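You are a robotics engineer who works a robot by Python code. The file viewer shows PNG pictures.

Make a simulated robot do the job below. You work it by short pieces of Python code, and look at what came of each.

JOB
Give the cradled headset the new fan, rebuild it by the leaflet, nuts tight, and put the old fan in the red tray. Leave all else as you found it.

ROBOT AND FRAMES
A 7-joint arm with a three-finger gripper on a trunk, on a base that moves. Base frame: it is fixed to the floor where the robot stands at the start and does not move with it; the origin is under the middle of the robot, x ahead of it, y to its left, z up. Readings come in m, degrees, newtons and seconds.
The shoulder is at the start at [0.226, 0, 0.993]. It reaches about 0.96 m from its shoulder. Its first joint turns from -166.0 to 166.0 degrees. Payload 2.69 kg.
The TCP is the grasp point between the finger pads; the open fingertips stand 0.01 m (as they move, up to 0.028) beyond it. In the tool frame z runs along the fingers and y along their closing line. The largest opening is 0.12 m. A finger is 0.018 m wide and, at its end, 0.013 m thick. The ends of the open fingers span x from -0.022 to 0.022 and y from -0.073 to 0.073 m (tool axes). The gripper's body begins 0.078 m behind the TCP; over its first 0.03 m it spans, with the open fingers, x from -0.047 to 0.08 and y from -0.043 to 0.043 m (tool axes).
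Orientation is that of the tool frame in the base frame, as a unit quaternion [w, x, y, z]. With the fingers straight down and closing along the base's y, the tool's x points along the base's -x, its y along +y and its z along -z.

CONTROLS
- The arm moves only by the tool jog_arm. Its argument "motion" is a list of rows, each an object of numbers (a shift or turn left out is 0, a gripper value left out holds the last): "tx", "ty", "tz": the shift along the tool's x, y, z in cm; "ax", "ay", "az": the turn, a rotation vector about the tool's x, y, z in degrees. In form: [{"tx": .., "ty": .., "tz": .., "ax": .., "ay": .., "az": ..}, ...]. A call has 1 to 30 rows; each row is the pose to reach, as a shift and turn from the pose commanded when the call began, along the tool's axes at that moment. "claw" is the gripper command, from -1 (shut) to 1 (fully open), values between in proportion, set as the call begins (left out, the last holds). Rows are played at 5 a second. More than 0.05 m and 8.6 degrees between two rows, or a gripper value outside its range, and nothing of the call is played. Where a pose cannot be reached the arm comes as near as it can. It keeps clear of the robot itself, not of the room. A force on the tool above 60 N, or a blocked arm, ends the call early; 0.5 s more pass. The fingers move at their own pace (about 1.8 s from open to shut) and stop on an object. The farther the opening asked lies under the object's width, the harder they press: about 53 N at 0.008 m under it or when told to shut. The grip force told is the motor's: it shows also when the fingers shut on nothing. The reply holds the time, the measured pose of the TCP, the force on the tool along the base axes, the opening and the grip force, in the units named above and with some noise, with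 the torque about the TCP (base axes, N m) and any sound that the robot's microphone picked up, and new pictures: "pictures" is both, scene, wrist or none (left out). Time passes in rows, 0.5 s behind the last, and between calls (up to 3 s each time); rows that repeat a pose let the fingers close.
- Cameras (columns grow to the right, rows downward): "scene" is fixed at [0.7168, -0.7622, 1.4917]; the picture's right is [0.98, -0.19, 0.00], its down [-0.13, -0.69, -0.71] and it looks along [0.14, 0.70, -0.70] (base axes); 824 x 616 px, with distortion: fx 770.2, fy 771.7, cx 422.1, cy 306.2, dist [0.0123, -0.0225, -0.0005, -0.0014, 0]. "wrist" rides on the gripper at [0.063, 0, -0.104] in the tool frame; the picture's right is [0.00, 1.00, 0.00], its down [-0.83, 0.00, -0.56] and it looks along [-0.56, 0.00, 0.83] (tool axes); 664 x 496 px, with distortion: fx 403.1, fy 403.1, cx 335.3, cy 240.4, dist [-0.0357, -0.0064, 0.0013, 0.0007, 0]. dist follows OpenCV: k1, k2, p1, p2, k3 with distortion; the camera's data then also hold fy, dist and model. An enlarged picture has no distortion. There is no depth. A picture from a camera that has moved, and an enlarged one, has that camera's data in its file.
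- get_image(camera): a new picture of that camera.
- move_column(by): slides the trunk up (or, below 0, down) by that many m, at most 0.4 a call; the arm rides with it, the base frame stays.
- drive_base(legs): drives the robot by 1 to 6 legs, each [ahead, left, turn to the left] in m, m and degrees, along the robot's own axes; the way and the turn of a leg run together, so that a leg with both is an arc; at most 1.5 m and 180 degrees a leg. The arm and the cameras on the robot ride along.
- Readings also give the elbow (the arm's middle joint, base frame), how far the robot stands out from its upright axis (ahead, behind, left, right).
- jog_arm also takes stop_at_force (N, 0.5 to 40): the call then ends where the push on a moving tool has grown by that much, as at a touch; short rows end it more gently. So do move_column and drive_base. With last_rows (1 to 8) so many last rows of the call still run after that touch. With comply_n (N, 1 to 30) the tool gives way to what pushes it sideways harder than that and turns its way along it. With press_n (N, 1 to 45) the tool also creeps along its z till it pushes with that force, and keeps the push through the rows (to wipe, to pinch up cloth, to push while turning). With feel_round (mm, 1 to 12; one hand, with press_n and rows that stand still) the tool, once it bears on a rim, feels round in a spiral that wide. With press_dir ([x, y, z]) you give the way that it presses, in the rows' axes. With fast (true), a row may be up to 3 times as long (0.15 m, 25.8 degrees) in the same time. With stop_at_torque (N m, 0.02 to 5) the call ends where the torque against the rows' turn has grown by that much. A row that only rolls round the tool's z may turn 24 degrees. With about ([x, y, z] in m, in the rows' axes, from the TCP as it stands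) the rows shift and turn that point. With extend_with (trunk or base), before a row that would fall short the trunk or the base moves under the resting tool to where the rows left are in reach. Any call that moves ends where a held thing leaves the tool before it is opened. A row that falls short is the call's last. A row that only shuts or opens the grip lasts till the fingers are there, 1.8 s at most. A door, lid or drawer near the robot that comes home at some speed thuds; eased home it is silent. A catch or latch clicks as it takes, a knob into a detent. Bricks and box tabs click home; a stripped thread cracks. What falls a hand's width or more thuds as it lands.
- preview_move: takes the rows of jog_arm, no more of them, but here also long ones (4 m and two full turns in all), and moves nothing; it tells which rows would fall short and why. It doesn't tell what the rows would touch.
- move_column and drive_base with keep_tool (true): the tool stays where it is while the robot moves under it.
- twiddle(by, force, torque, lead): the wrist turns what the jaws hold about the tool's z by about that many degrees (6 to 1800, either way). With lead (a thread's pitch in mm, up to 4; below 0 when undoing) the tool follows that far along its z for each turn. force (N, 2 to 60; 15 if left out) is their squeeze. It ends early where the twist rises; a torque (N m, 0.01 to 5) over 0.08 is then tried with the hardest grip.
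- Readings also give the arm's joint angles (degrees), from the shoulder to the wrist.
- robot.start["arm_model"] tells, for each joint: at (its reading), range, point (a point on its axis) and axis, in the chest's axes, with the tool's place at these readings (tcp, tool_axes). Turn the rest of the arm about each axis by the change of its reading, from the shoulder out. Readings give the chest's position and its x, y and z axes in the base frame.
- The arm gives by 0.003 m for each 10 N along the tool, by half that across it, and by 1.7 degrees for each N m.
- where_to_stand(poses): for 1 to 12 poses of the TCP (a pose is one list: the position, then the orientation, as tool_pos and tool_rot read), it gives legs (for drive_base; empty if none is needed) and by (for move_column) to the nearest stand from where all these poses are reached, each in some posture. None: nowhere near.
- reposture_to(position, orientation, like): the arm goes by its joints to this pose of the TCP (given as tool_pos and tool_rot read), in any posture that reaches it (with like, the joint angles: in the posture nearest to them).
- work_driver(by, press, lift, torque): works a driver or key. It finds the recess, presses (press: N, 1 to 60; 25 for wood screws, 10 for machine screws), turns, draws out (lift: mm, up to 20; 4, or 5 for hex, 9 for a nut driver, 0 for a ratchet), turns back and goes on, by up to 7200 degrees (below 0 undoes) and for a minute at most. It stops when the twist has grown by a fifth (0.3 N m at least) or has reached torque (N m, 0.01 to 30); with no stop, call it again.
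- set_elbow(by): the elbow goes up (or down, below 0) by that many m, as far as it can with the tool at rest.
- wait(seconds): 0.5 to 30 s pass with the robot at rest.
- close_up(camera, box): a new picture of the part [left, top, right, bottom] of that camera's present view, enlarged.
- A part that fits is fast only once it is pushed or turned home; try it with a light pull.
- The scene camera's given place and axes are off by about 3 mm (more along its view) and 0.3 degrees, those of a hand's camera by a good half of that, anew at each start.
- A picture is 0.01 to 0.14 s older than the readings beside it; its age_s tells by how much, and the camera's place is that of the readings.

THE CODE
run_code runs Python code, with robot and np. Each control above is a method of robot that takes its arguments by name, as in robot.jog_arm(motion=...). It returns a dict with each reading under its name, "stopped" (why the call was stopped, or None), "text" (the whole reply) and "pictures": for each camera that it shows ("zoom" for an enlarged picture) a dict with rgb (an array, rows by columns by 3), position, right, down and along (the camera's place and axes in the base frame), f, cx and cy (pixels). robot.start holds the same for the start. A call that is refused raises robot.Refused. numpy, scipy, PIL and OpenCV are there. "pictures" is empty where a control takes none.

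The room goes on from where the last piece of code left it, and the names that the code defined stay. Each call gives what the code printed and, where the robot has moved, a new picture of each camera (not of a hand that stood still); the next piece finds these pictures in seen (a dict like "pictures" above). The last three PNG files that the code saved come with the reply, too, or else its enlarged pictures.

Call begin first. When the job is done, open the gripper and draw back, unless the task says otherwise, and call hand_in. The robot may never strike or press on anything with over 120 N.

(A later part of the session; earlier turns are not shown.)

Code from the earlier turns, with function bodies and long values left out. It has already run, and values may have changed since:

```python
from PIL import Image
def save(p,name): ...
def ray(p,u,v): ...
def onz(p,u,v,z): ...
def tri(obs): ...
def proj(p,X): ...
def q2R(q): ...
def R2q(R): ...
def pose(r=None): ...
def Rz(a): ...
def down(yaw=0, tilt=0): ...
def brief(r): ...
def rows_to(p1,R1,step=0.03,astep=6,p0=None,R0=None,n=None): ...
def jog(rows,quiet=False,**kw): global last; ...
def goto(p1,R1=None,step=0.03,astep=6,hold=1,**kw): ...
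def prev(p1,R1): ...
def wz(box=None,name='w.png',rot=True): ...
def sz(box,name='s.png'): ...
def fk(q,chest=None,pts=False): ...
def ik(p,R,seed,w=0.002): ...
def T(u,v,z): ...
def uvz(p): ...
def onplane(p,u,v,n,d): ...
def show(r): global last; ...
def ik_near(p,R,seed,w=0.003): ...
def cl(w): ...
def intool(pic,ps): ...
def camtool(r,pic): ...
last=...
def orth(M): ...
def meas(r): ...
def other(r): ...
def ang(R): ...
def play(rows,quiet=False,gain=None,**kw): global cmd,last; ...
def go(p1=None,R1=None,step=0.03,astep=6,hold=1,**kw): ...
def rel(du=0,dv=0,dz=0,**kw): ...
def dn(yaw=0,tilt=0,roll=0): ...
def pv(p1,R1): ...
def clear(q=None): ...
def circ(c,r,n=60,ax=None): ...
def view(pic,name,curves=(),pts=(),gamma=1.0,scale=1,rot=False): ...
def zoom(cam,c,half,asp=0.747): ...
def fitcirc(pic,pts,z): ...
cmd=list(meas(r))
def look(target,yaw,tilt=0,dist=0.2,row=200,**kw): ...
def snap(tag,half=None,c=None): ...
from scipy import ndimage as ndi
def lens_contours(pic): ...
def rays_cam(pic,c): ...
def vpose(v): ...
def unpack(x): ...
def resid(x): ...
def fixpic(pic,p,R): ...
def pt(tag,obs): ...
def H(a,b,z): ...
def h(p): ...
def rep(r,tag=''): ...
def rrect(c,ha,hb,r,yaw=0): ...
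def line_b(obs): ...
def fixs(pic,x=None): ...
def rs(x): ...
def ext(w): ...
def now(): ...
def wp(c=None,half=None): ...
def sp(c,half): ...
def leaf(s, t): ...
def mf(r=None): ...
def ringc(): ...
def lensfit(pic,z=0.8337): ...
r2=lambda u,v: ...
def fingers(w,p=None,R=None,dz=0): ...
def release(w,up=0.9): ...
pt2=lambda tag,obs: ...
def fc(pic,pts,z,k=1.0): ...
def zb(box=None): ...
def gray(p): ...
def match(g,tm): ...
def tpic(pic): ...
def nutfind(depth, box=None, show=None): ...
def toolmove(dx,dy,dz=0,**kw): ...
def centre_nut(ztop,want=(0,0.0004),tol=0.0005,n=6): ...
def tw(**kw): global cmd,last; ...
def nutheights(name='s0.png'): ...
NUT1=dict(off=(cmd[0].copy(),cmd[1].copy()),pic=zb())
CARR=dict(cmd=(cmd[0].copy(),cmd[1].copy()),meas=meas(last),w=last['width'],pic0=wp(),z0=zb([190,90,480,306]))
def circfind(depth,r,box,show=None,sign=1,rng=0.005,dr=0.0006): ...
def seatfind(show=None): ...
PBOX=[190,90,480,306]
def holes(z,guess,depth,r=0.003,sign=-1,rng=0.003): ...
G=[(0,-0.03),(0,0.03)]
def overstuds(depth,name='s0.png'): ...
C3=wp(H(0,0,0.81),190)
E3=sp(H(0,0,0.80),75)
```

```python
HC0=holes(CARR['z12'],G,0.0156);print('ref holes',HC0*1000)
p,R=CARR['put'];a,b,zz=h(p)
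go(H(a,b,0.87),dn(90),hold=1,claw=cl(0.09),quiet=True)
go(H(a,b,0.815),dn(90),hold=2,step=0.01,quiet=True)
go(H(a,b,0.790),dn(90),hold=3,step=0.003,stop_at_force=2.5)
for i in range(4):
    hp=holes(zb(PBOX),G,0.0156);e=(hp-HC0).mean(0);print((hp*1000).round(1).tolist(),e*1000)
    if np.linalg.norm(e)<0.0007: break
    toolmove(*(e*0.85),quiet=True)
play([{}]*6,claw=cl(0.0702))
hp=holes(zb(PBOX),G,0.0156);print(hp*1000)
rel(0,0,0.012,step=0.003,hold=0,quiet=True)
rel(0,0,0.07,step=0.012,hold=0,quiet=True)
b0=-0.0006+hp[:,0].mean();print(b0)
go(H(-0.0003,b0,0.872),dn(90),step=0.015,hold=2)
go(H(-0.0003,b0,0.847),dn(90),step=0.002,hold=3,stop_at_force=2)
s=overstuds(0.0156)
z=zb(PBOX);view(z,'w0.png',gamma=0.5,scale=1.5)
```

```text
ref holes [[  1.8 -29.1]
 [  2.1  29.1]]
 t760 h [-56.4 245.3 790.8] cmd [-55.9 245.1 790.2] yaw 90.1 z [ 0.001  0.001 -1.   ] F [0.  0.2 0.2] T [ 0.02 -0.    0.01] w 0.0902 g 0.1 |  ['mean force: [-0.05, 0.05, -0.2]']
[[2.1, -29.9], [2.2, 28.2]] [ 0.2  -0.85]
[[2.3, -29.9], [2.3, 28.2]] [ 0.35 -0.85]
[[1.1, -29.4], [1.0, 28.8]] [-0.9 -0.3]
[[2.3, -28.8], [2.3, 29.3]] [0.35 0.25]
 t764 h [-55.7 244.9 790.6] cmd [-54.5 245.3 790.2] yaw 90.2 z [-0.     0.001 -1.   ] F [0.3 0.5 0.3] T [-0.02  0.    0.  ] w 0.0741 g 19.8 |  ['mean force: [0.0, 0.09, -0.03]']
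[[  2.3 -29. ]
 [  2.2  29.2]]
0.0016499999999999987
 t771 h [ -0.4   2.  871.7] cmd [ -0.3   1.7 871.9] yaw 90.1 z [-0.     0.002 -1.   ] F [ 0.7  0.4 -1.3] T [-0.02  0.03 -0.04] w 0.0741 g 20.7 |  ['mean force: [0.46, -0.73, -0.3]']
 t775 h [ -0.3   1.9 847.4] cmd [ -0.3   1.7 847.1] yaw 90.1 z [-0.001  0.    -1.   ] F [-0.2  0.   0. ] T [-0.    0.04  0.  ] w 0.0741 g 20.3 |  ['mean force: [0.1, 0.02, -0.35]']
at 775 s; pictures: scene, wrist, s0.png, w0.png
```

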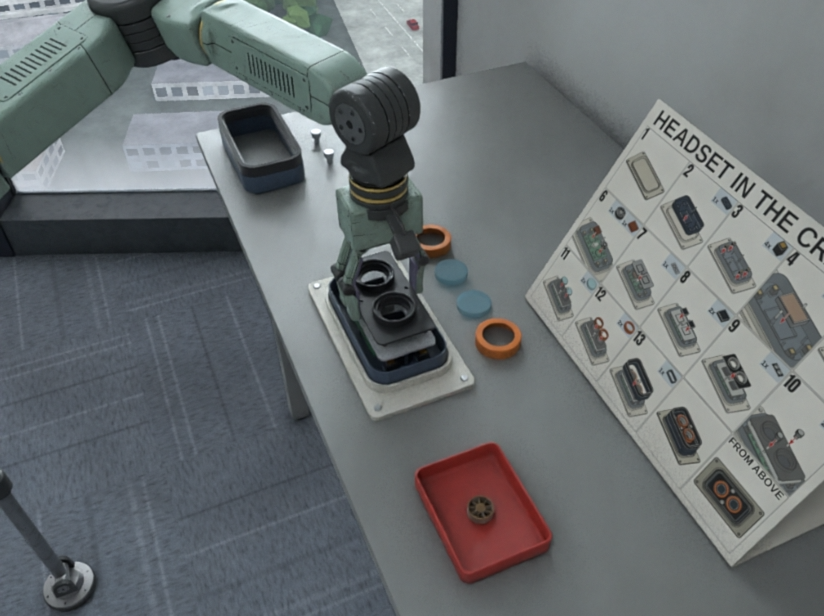

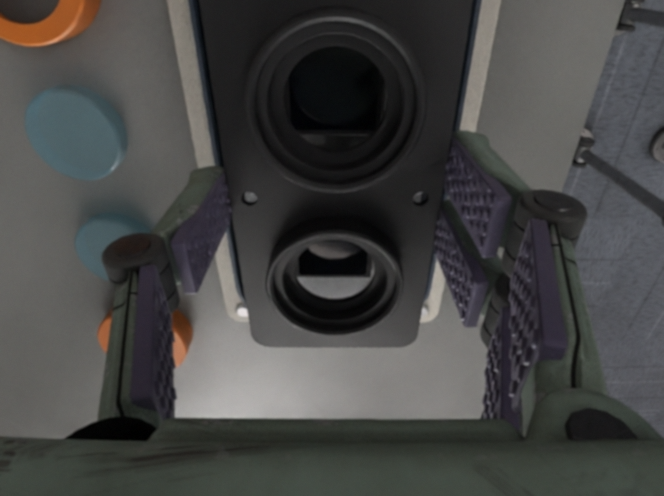

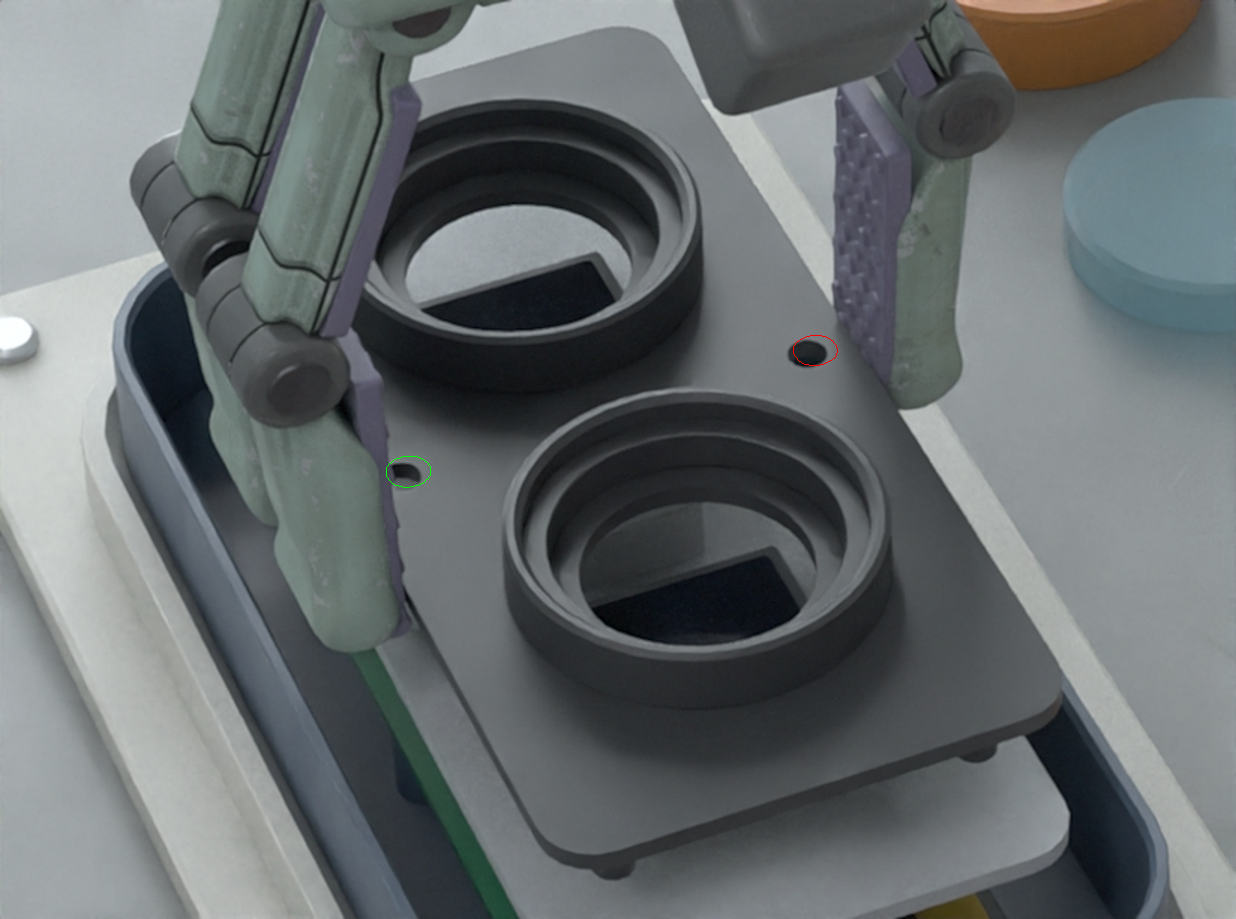

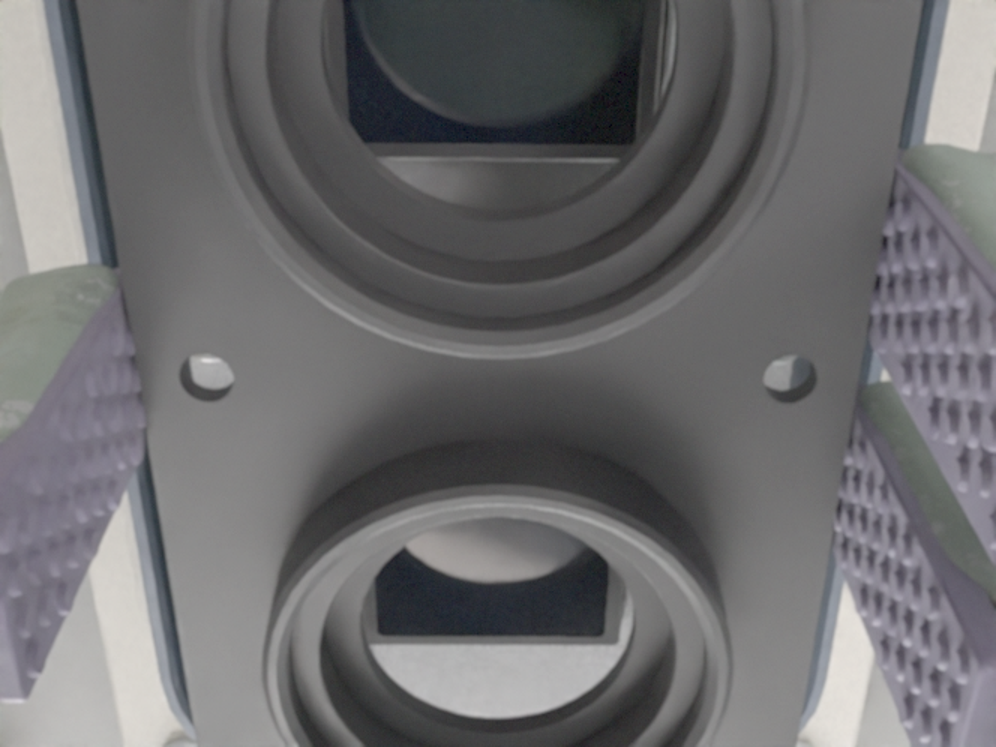

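```python
rel(0.001,-0.0002,-0.001,hold=3)
s=overstuds(0.016,'s1.png')
rel(0,0,-0.007,step=0.0007,stop_at_force=3,hold=3)
view(zb(PBOX),'w0.png',gamma=0.5,scale=1.2)
if not last['stopped']:
    f=mf();rel(f[0]*0.0003,f[1]*0.0003,-0.010,step=0.0006,stop_at_force=3,hold=0)
view(sp(H(0,0,0.82),69),'s0.png',gamma=0.6,scale=1.2)
```

```text
t776 h [  0.1   0.2 846.6] cmd [  0.7   1.5 846.1] yaw 90.1 z [-0.001  0.001 -1.   ] F [ 0.6 -0.  -0.3] T [ 0.02 -0.02  0.03] w 0.0741 g 20.1 |  ['mean force: [-0.01, 0.16, -0.35]']
 t777 h [ -0.5   1.7 845.3] cmd [ -0.5   1.7 845.3] yaw 90.1 z [-0.001  0.    -1.   ] F [-0.5 -0.4 -0.3] T [-0.01 -0.01  0.01] w 0.0741 g 20.4 | stopped in row 4: the force on the tool changed by as much as was aske []
at 777 s; pictures: scene, wrist, s1.png, w0.png, s0.png
```

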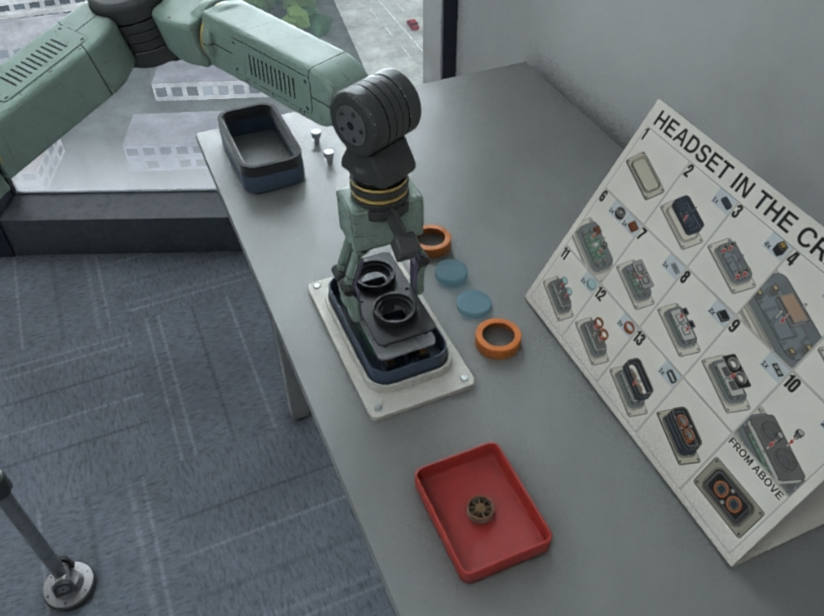

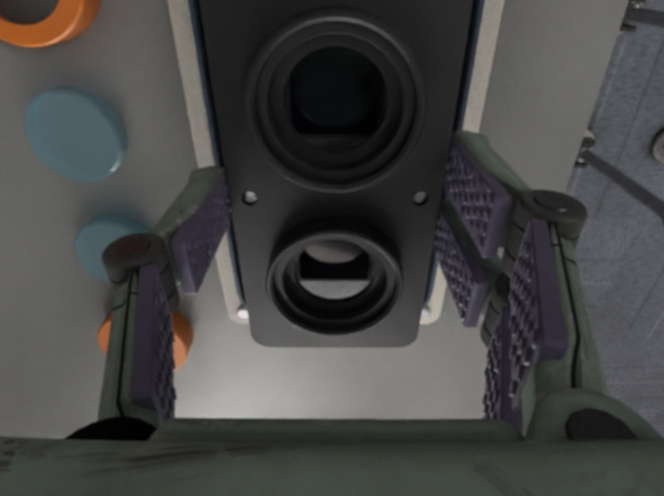

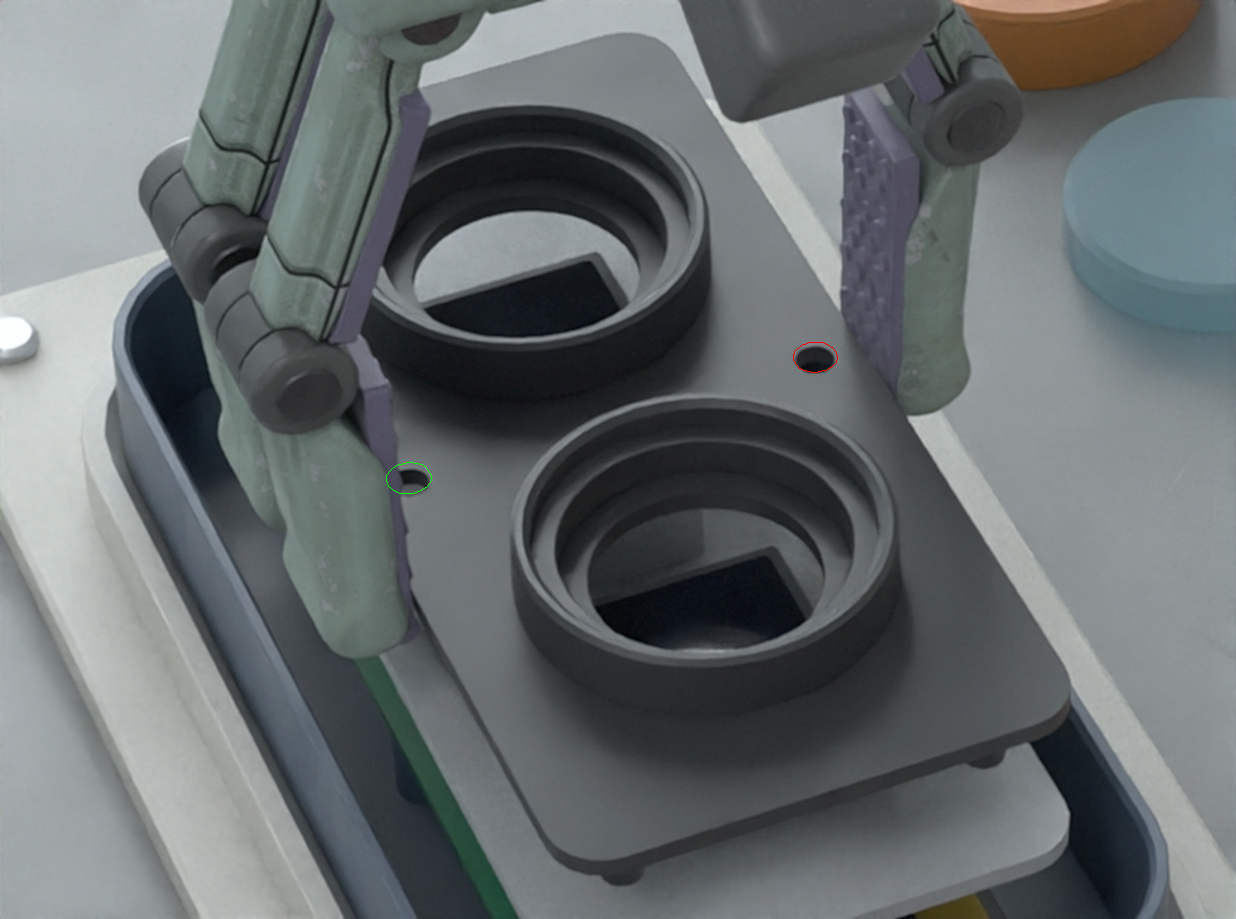

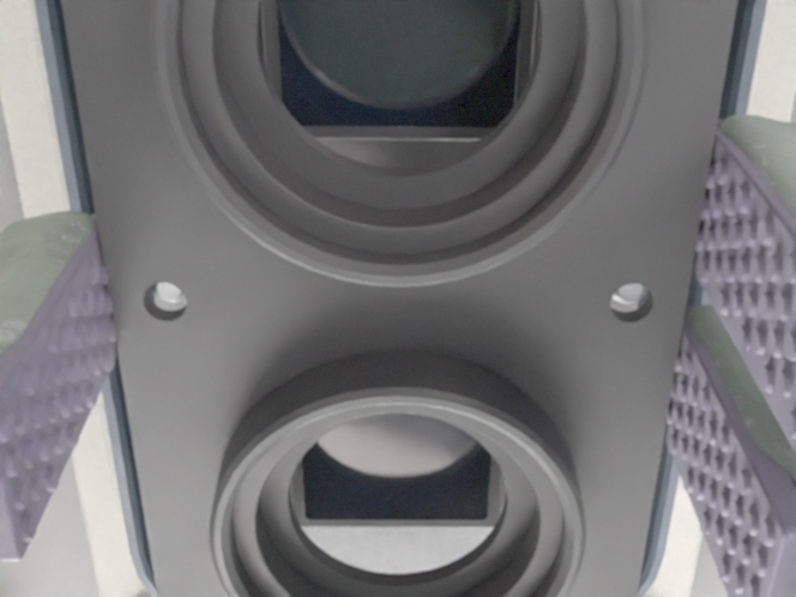

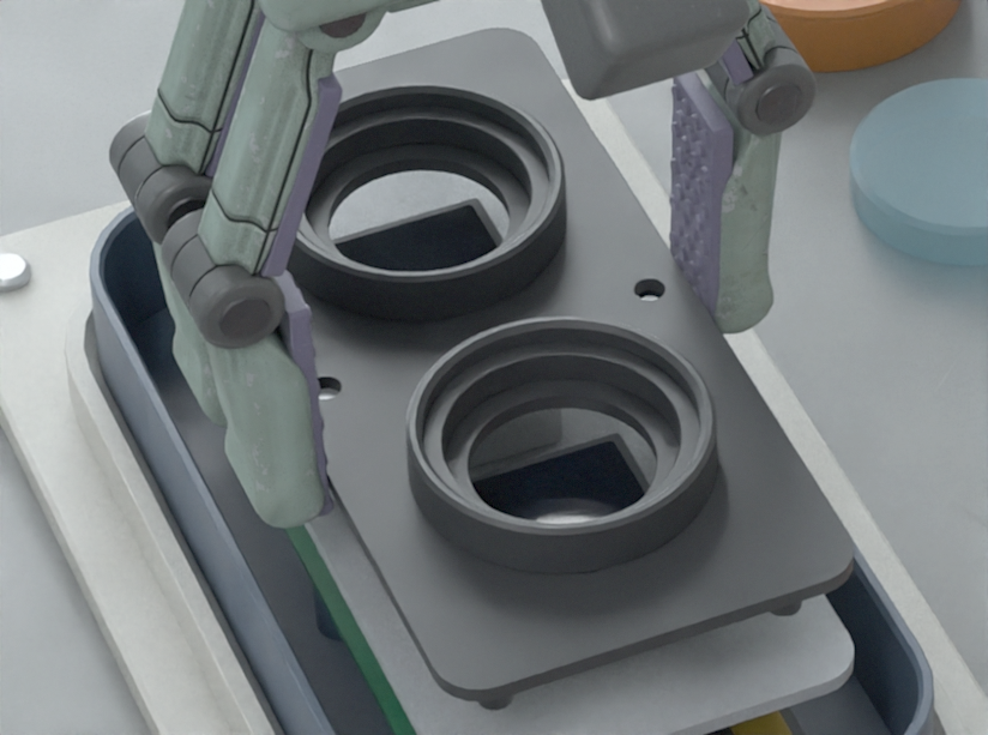

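```python
def twoholes(name='w0.png'):
    ims=[]
    for cx in (250,420):
        z=zb([cx-55,156,cx+55,238]);a=np.asarray(z['rgb']).astype(float)/255
        ims.append((a[170:330,252:412]**0.55*255).astype(np.uint8))
    Image.fromarray(np.hstack(ims)).resize((1280,640),Image.BICUBIC).save(name)
twoholes()
r=robot.wait(seconds=1);last=r;print(mf())
```

```text
[ 0.2234 -0.0091 -0.22  ]
at 778 s; pictures: scene, wrist, w0.png
```

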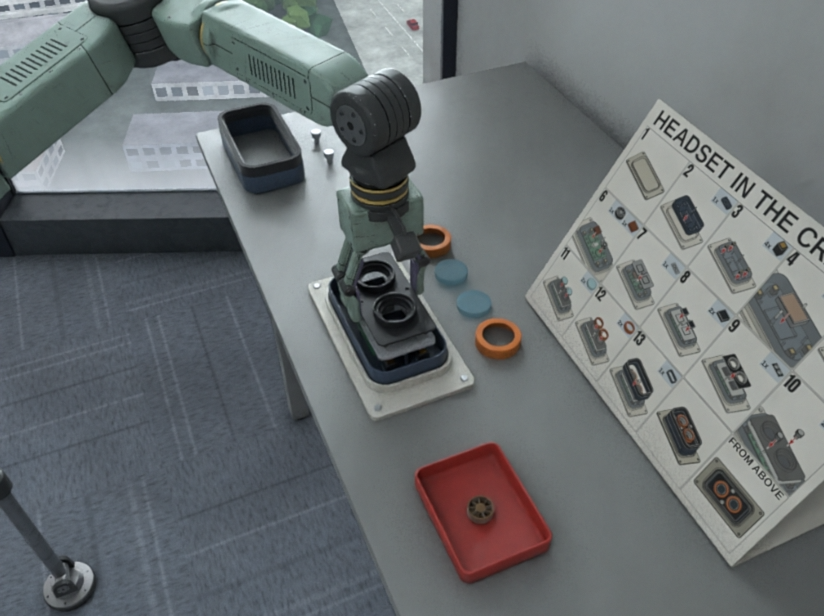

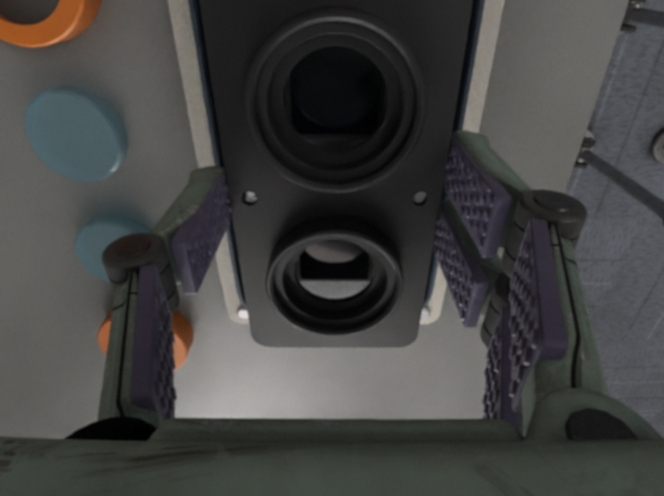

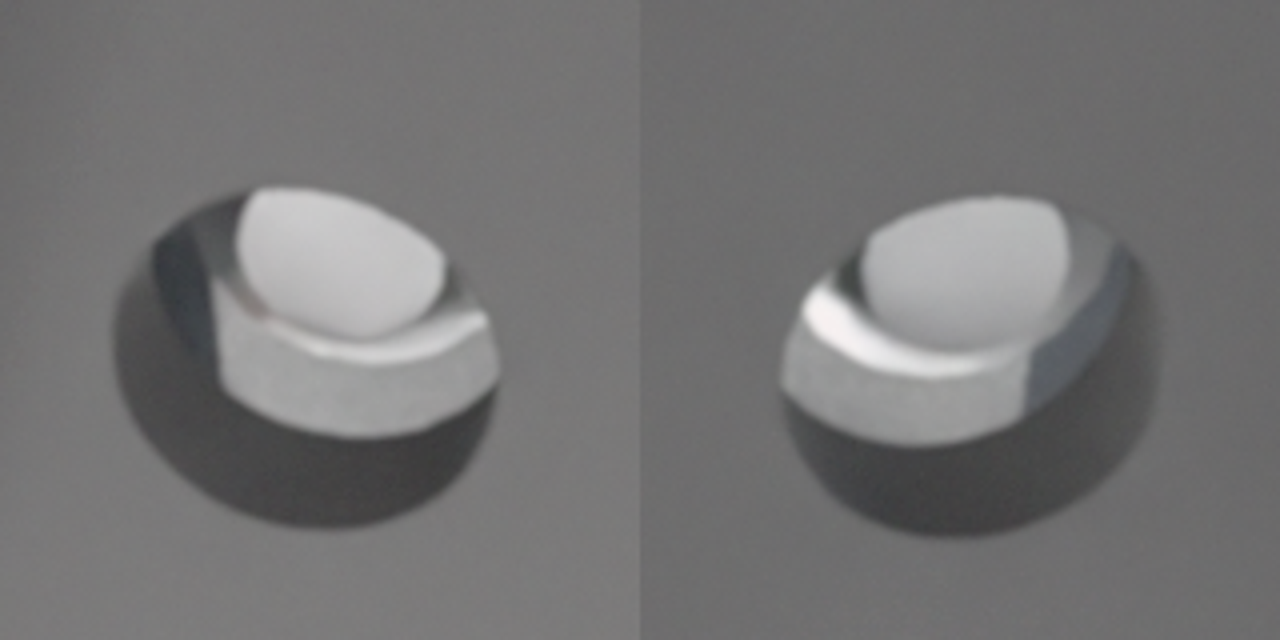

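```python
rel(0,-0.0003,-0.005,step=0.0005,stop_at_force=4,hold=3)
twoholes()
if not last['stopped']:
    f=mf();rel(f[0]*0.0003,f[1]*0.0003,-0.011,step=0.0006,stop_at_force=3.5,hold=0)
view(sp(H(0,0,0.82),69),'s0.png',gamma=0.6,scale=1.2)
```

```text
t781 h [  0.1   0.6 841.7] cmd [ -0.5   1.4 840.3] yaw 90.1 z [-0.001 -0.001 -1.   ] F [ 0.3 -2.8  0.2] T [-0.06  0.    0.03] w 0.0741 g 20.4 |  ['mean force: [-0.32, -1.9, 0.18]']
 t784 h [  0.2   0.4 835.1] cmd [  0.2   0.4 835.1] yaw 90.1 z [-0.001  0.    -1.   ] F [0.5 0.1 0.6] T [ 0.02 -0.    0.02] w 0.0741 g 20.4 | stopped in row 15: the force on the tool changed by as much as was ask []
at 784 s; pictures: scene, wrist, w0.png, s0.png
```

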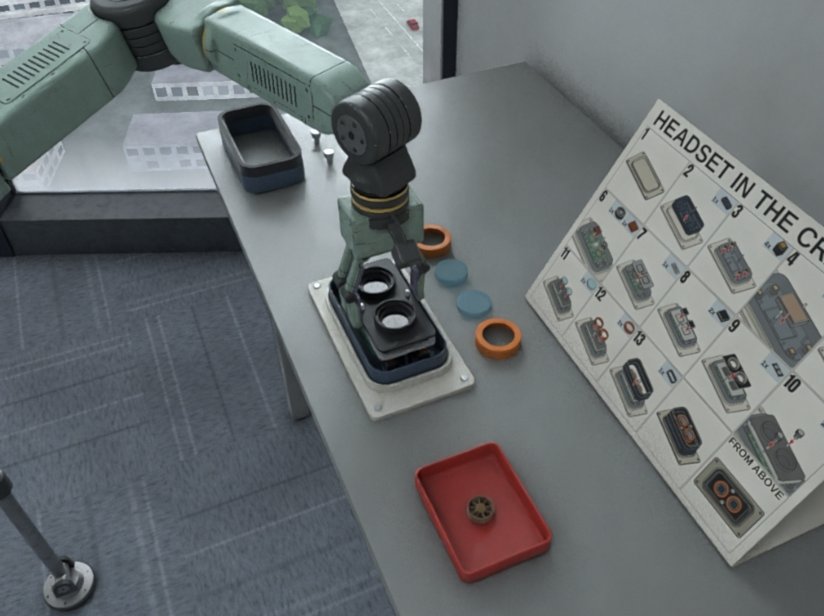

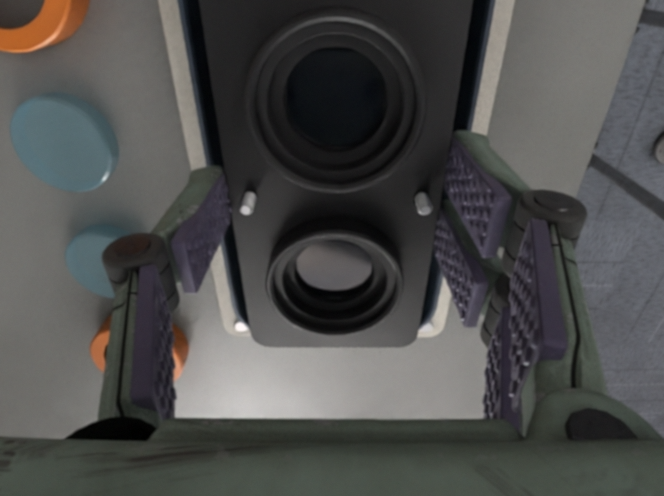

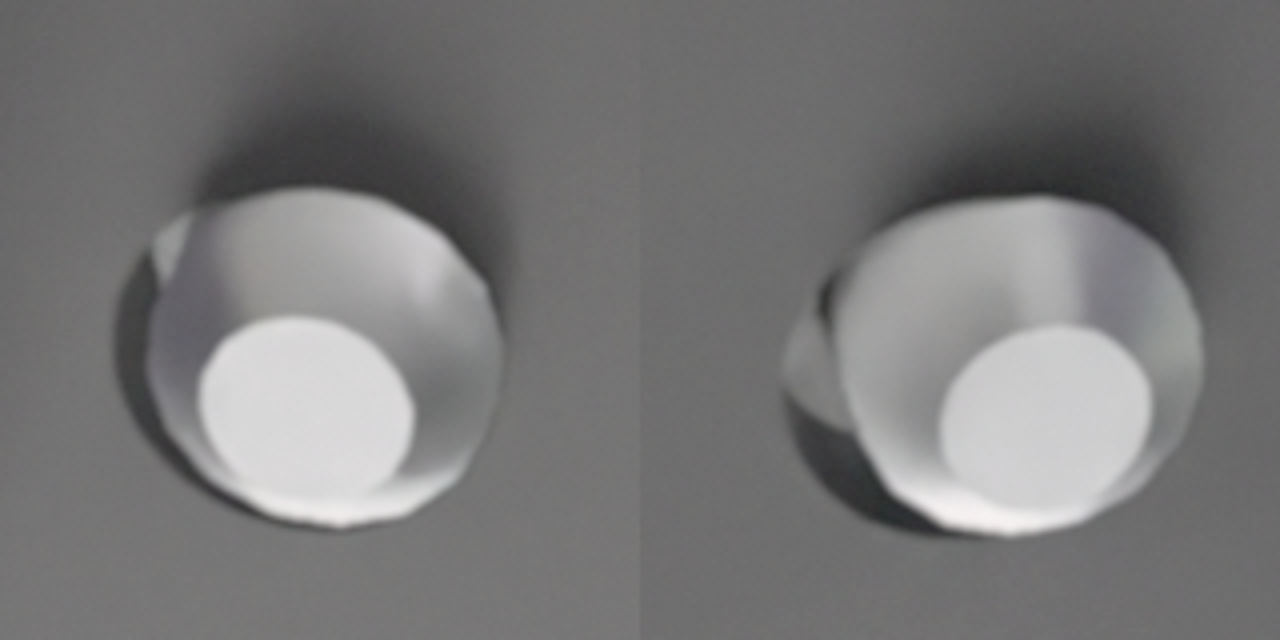

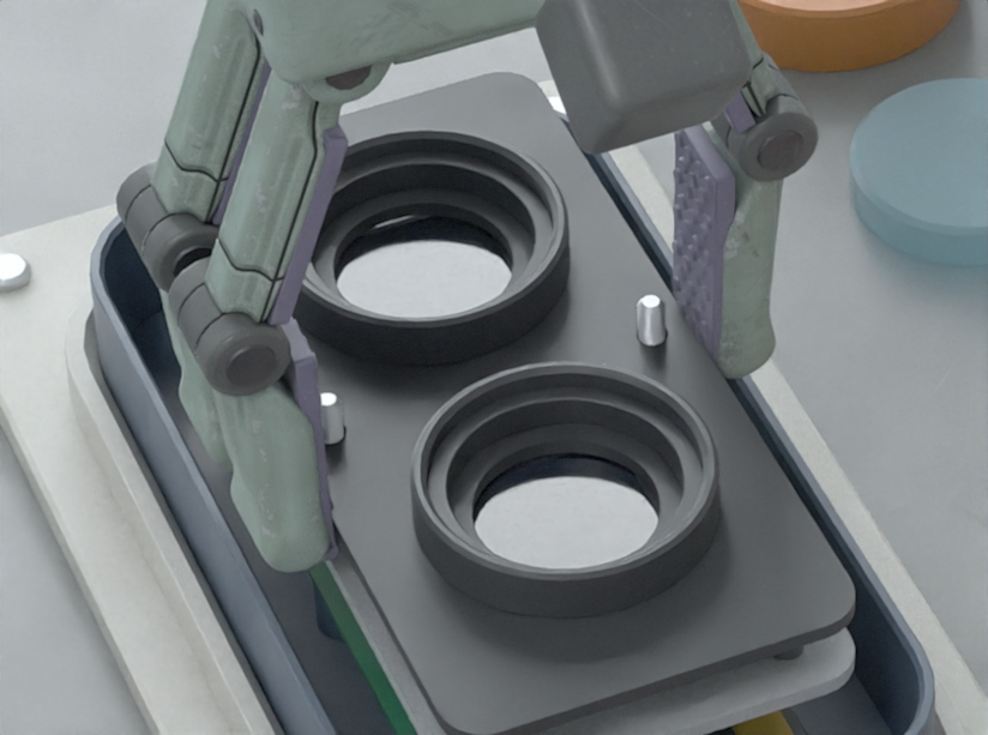

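```python
play([{}]*3,claw=cl(0.086))
rel(0,0,0.008,step=0.002,hold=0,quiet=True)
rel(0,0,0.055,step=0.012,hold=0,quiet=True)
p,R=NUT1['put'];a,b,zz=h(p)
go(H(a,b,0.88),dn(90),claw=cl(0.03),hold=1,quiet=True)
z=sp(H(0,0,0.83),69);view(z,'s0.png',gamma=0.7,scale=1.3)
SC_CARR=z
go(H(a,b,0.815),dn(90),hold=3,step=0.012)
centre_nut(0.7792,tol=0.0008)
```

```text
t785 h [ -0.4  -0.  835. ] cmd [  0.1   0.3 835. ] yaw 90.1 z [-0.     0.001 -1.   ] F [ 0.3  0.1 -0.4] T [ 0.02 -0.01  0.01] w 0.0865 g 0.1 |  ['mean force: [0.07, -0.16, 0.26]']
 t793 h [ 60.7 399.3 815.9] cmd [ 59.4 398.9 815.2] yaw 89.5 z [-0. -0. -1.] F [-0.3  0.5 -0.3] T [-0.01  0.    0.06] w 0.03 g 0.2 |  ['mean force: [0.1, -0.17, -0.31]']
  err [-0.1  0.7]
at 793 s; pictures: scene, wrist, s0.png, w0.png
```

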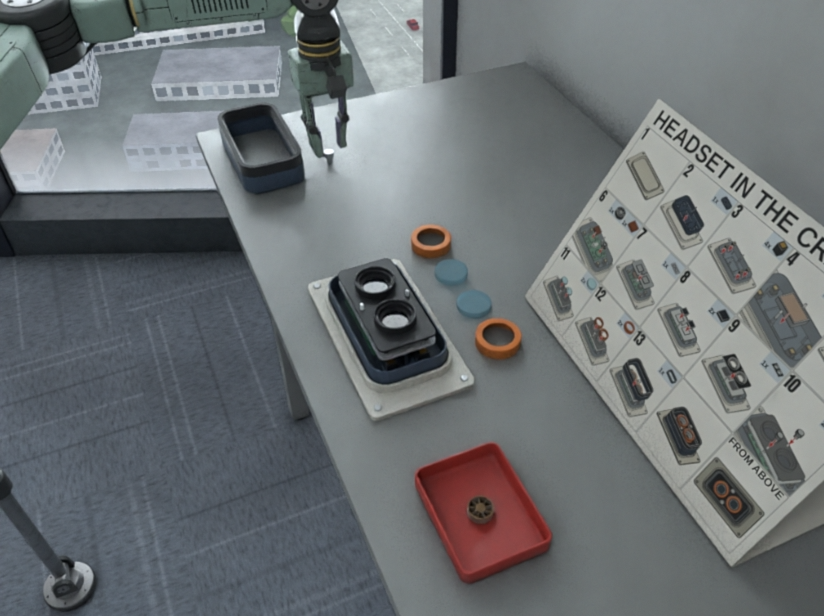

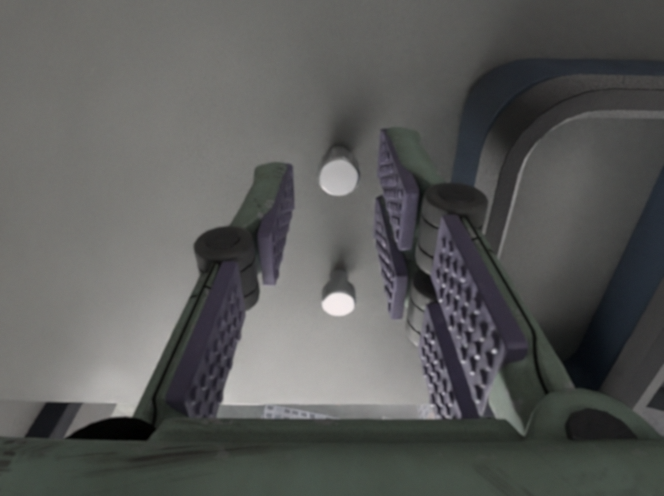

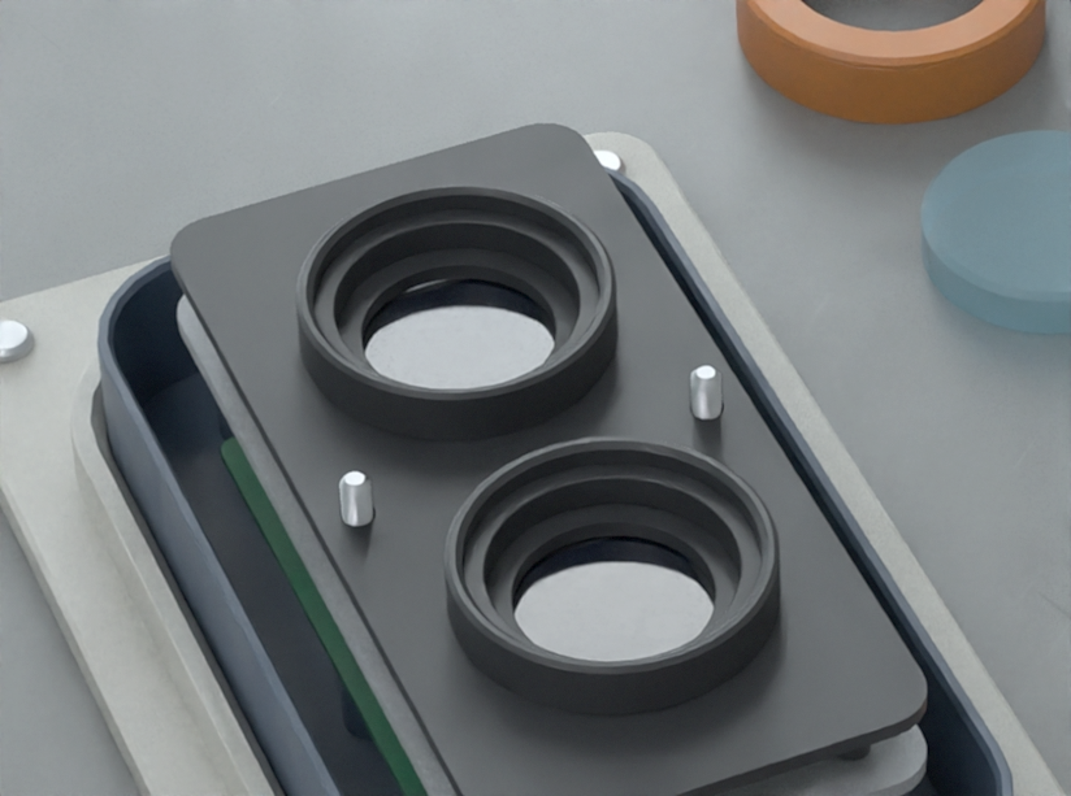

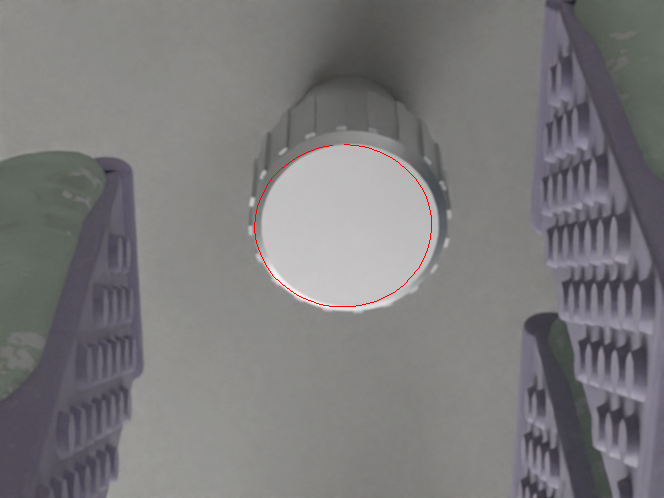

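```python
go(cmd[0]*[1,1,0]+[0,0,0.7988],step=0.002,stop_at_force=2.5,hold=3,gain=0)
centre_nut(0.7792,tol=0.0005)
play([{}]*6,claw=cl(0.010))
zg=now()[0][2];NH=nutfind(zg-0.7792,show='w1.png');print('in hand',NH*1000,zg)
rel(0,0,0.02,step=0.004,hold=0,quiet=True)
rel(0,0,0.075,step=0.015,hold=0,quiet=True)
STN=onz(SC_CARR,(355+.5)/1.3-.5,(478+.5)/1.3-.5,0.8258);STF=onz(SC_CARR,(706+.5)/1.3-.5,(372+.5)/1.3-.5,0.8258)
print(h(STN)*1000,h(STF)*1000)
go(STN*[1,1,0]+T(0,0.0004,0.892),dn(75),step=0.025,hold=1)
go(STN*[1,1,0]+T(0,0.0004,0.872),dn(75),step=0.004,hold=3)
view(zb(),'w0.png',gamma=0.6,scale=1.2)
view(sp(H(0,0,0.83),69),'s0.png',gamma=0.7,scale=1.3)
```

```text
t796 h [ 60.1 398.1 800.5] cmd [ 59.4 398.9 798.8] yaw 89.5 z [-0.001 -0.    -1.   ] F [-0.2 -0.5 -0.5] T [ 0.01 -0.03  0.02] w 0.03 g 0.4 |  ['mean force: [-0.31, -0.16, 0.04]']
  err [-0.5  0.6]
  err [-0.1  1. ]
  err [-0.1 -0.3]
 t800 h [ 58.5 398.9 799.5] cmd [ 58.1 399.3 798.9] yaw 89.6 z [ 0.001  0.001 -1.   ] F [-0.1  0.   0.5] T [ 0.02  0.01 -0.03] w 0.0147 g 24.6 |  ['mean force: [-0.13, -0.02, -0.09]']
in hand [-0.7  1.1] 0.7992060071381479
[-30.0246  -0.781  825.8   ] [ 29.2989  -0.6244 825.8   ]
 t806 h [-30.5  -2.  889.7] cmd [-30.1  -0.7 891.5] yaw 75.0 z [ 0.002 -0.005 -1.   ] F [ 1.  -0.7 -0.1] T [-0.01  0.02 -0.02] w 0.0147 g 24.5 |  []
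 t808 h [-30.3  -1.7 871.5] cmd [-30.1  -0.7 871.9] yaw 75.0 z [ 0.002 -0.002 -1.   ] F [ 0.6 -0.2 -0.7] T [0.01 0.01 0.03] w 0.0147 g 25.0 |  ['mean force: [0.24, -0.06, -0.14]']
at 808 s; pictures: scene, wrist, w1.png, w0.png, s0.png
```

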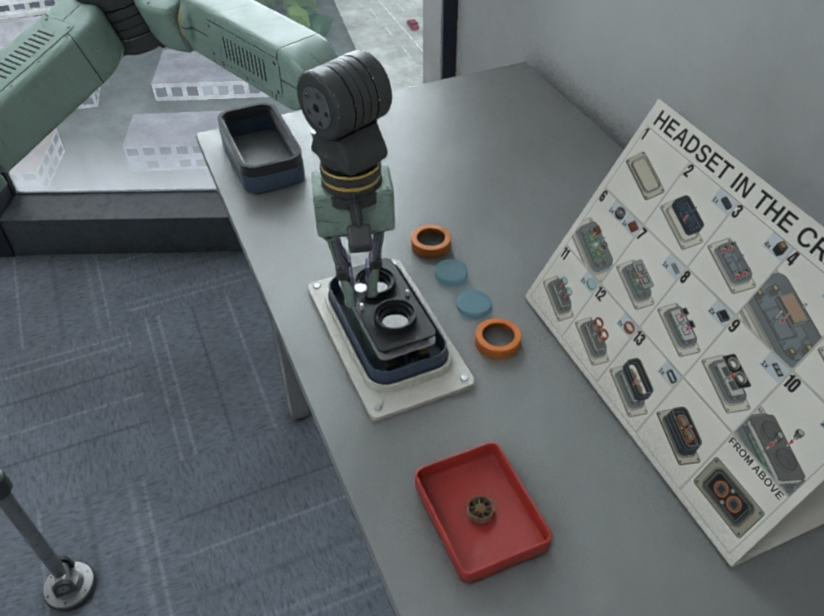

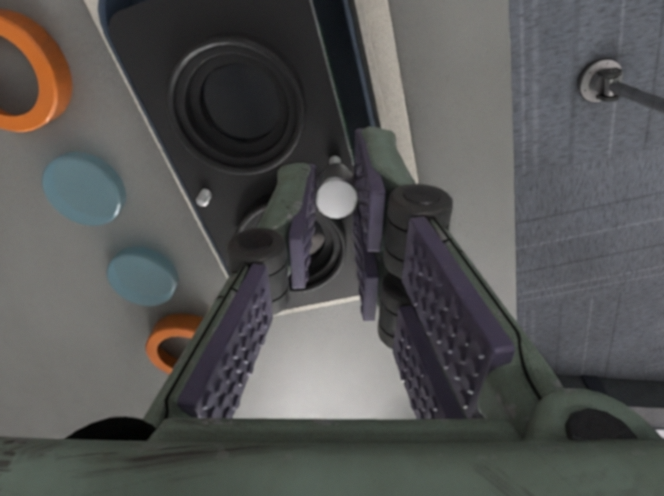

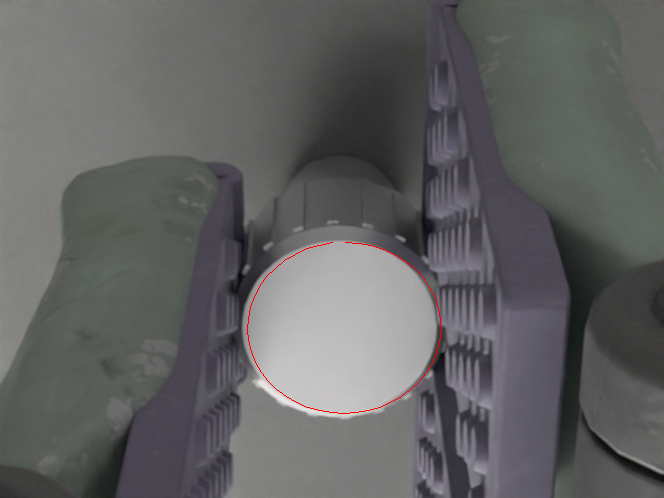

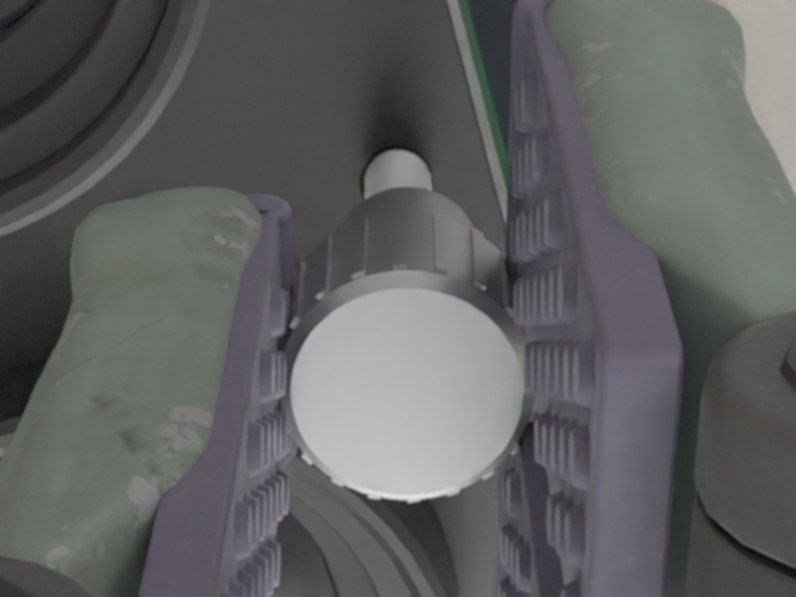

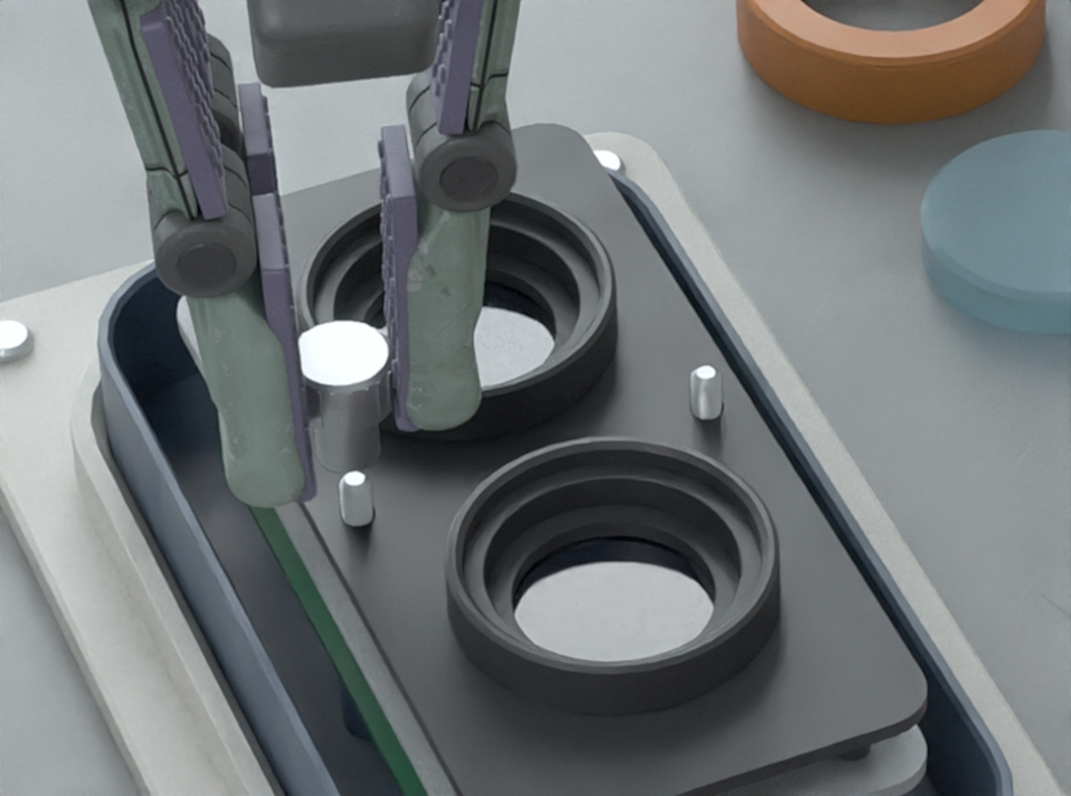

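```python
def arcfind(z,depth,r,guess,span=70,rng=0.003,sign=1,dr=0.0003):
    z=tpic(z);g=np.log(ndi.gaussian_filter(gray(z),1.0)+10);t=np.radians(np.linspace(-span,span,40))
    def C(x,y,rr): return np.c_[x+rr*np.cos(t),y+rr*np.sin(t),np.full(len(t),depth)]
    def score(x,y):
        a,b=[ndi.map_coordinates(g,proj(z,C(x,y,rr))[:,::-1].T,order=1,mode='nearest') for rr in (r-dr,r+dr)]
        return np.mean((a-b)*sign)
    best=max((score(x,y),x,y) for x in guess[0]+np.arange(-rng,rng+1e-4,0.0002) for y in guess[1]+np.arange(-rng,rng+1e-4,0.0002))
    best=max((score(x,y),x,y) for x in best[1]+np.arange(-0.0002,0.00021,0.0001) for y in best[2]+np.arange(-0.0002,0.00021,0.0001))
    return np.array(best[1:]),C(best[1],best[2],r)
z=zb();zt_=tpic(z)
nb=onplane(zt_,406/1.2,187/1.2,np.array([0,0,1.]),zg-0.759);NB=nb[:2]-[0.005,0];print('nut bottom',NB*1000)
def studerr(show='w0.png'):
    z=zb();dep=now()[0][2]-0.8175
    c,cv=arcfind(z,dep,0.0025,(0,0),span=60)
    t=np.linspace(0,2*np.pi,50)
    view(tpic(z),show,gamma=0.6,scale=1.2,curves=[cv,np.c_[NB[0]+0.005*np.cos(t),NB[1]+0.005*np.sin(t),np.full(50,zg-0.759)]])
    return c-NB
go(cmd[0]*[1,1,0]+[0,0,0.869],step=0.002,hold=3,gain=0)
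for i in range(6):
    e=studerr();print((e*1000).round(2),h(now()[0])*1000)
    if np.linalg.norm(e)<0.00045: break
    toolmove(*(e*0.85),quiet=True)
view(sp(H(0,0,0.83),69),'s0.png',gamma=0.7,scale=1.3)
```

```text
nut bottom [-0.4642  0.6678]
 t809 h [-30.   -0.6 868.5] cmd [-30.1  -0.7 869. ] yaw 75.0 z [ 0.001 -0.002 -1.   ] F [-0.1  0.5  0.2] T [-0.02 -0.02  0.  ] w 0.0147 g 25.1 |  ['mean force: [-0.13, -0.22, 0.12]']
[-0.54  0.63] [-30.0407  -0.6125 868.7731]
[ 0.66 -0.27] [-29.9255  -0.0094 868.8985]
[-0.34 -0.37] [-30.254   -0.6851 868.7762]
[ 0.46 -0.27] [-30.3478   0.1368 868.7488]
[ 0.46 -0.27] [-30.2934  -0.1073 868.7491]
[0.36 0.73] [-29.2588  -0.9098 868.5964]
at 815 s; pictures: scene, wrist, w0.png, s0.png
```

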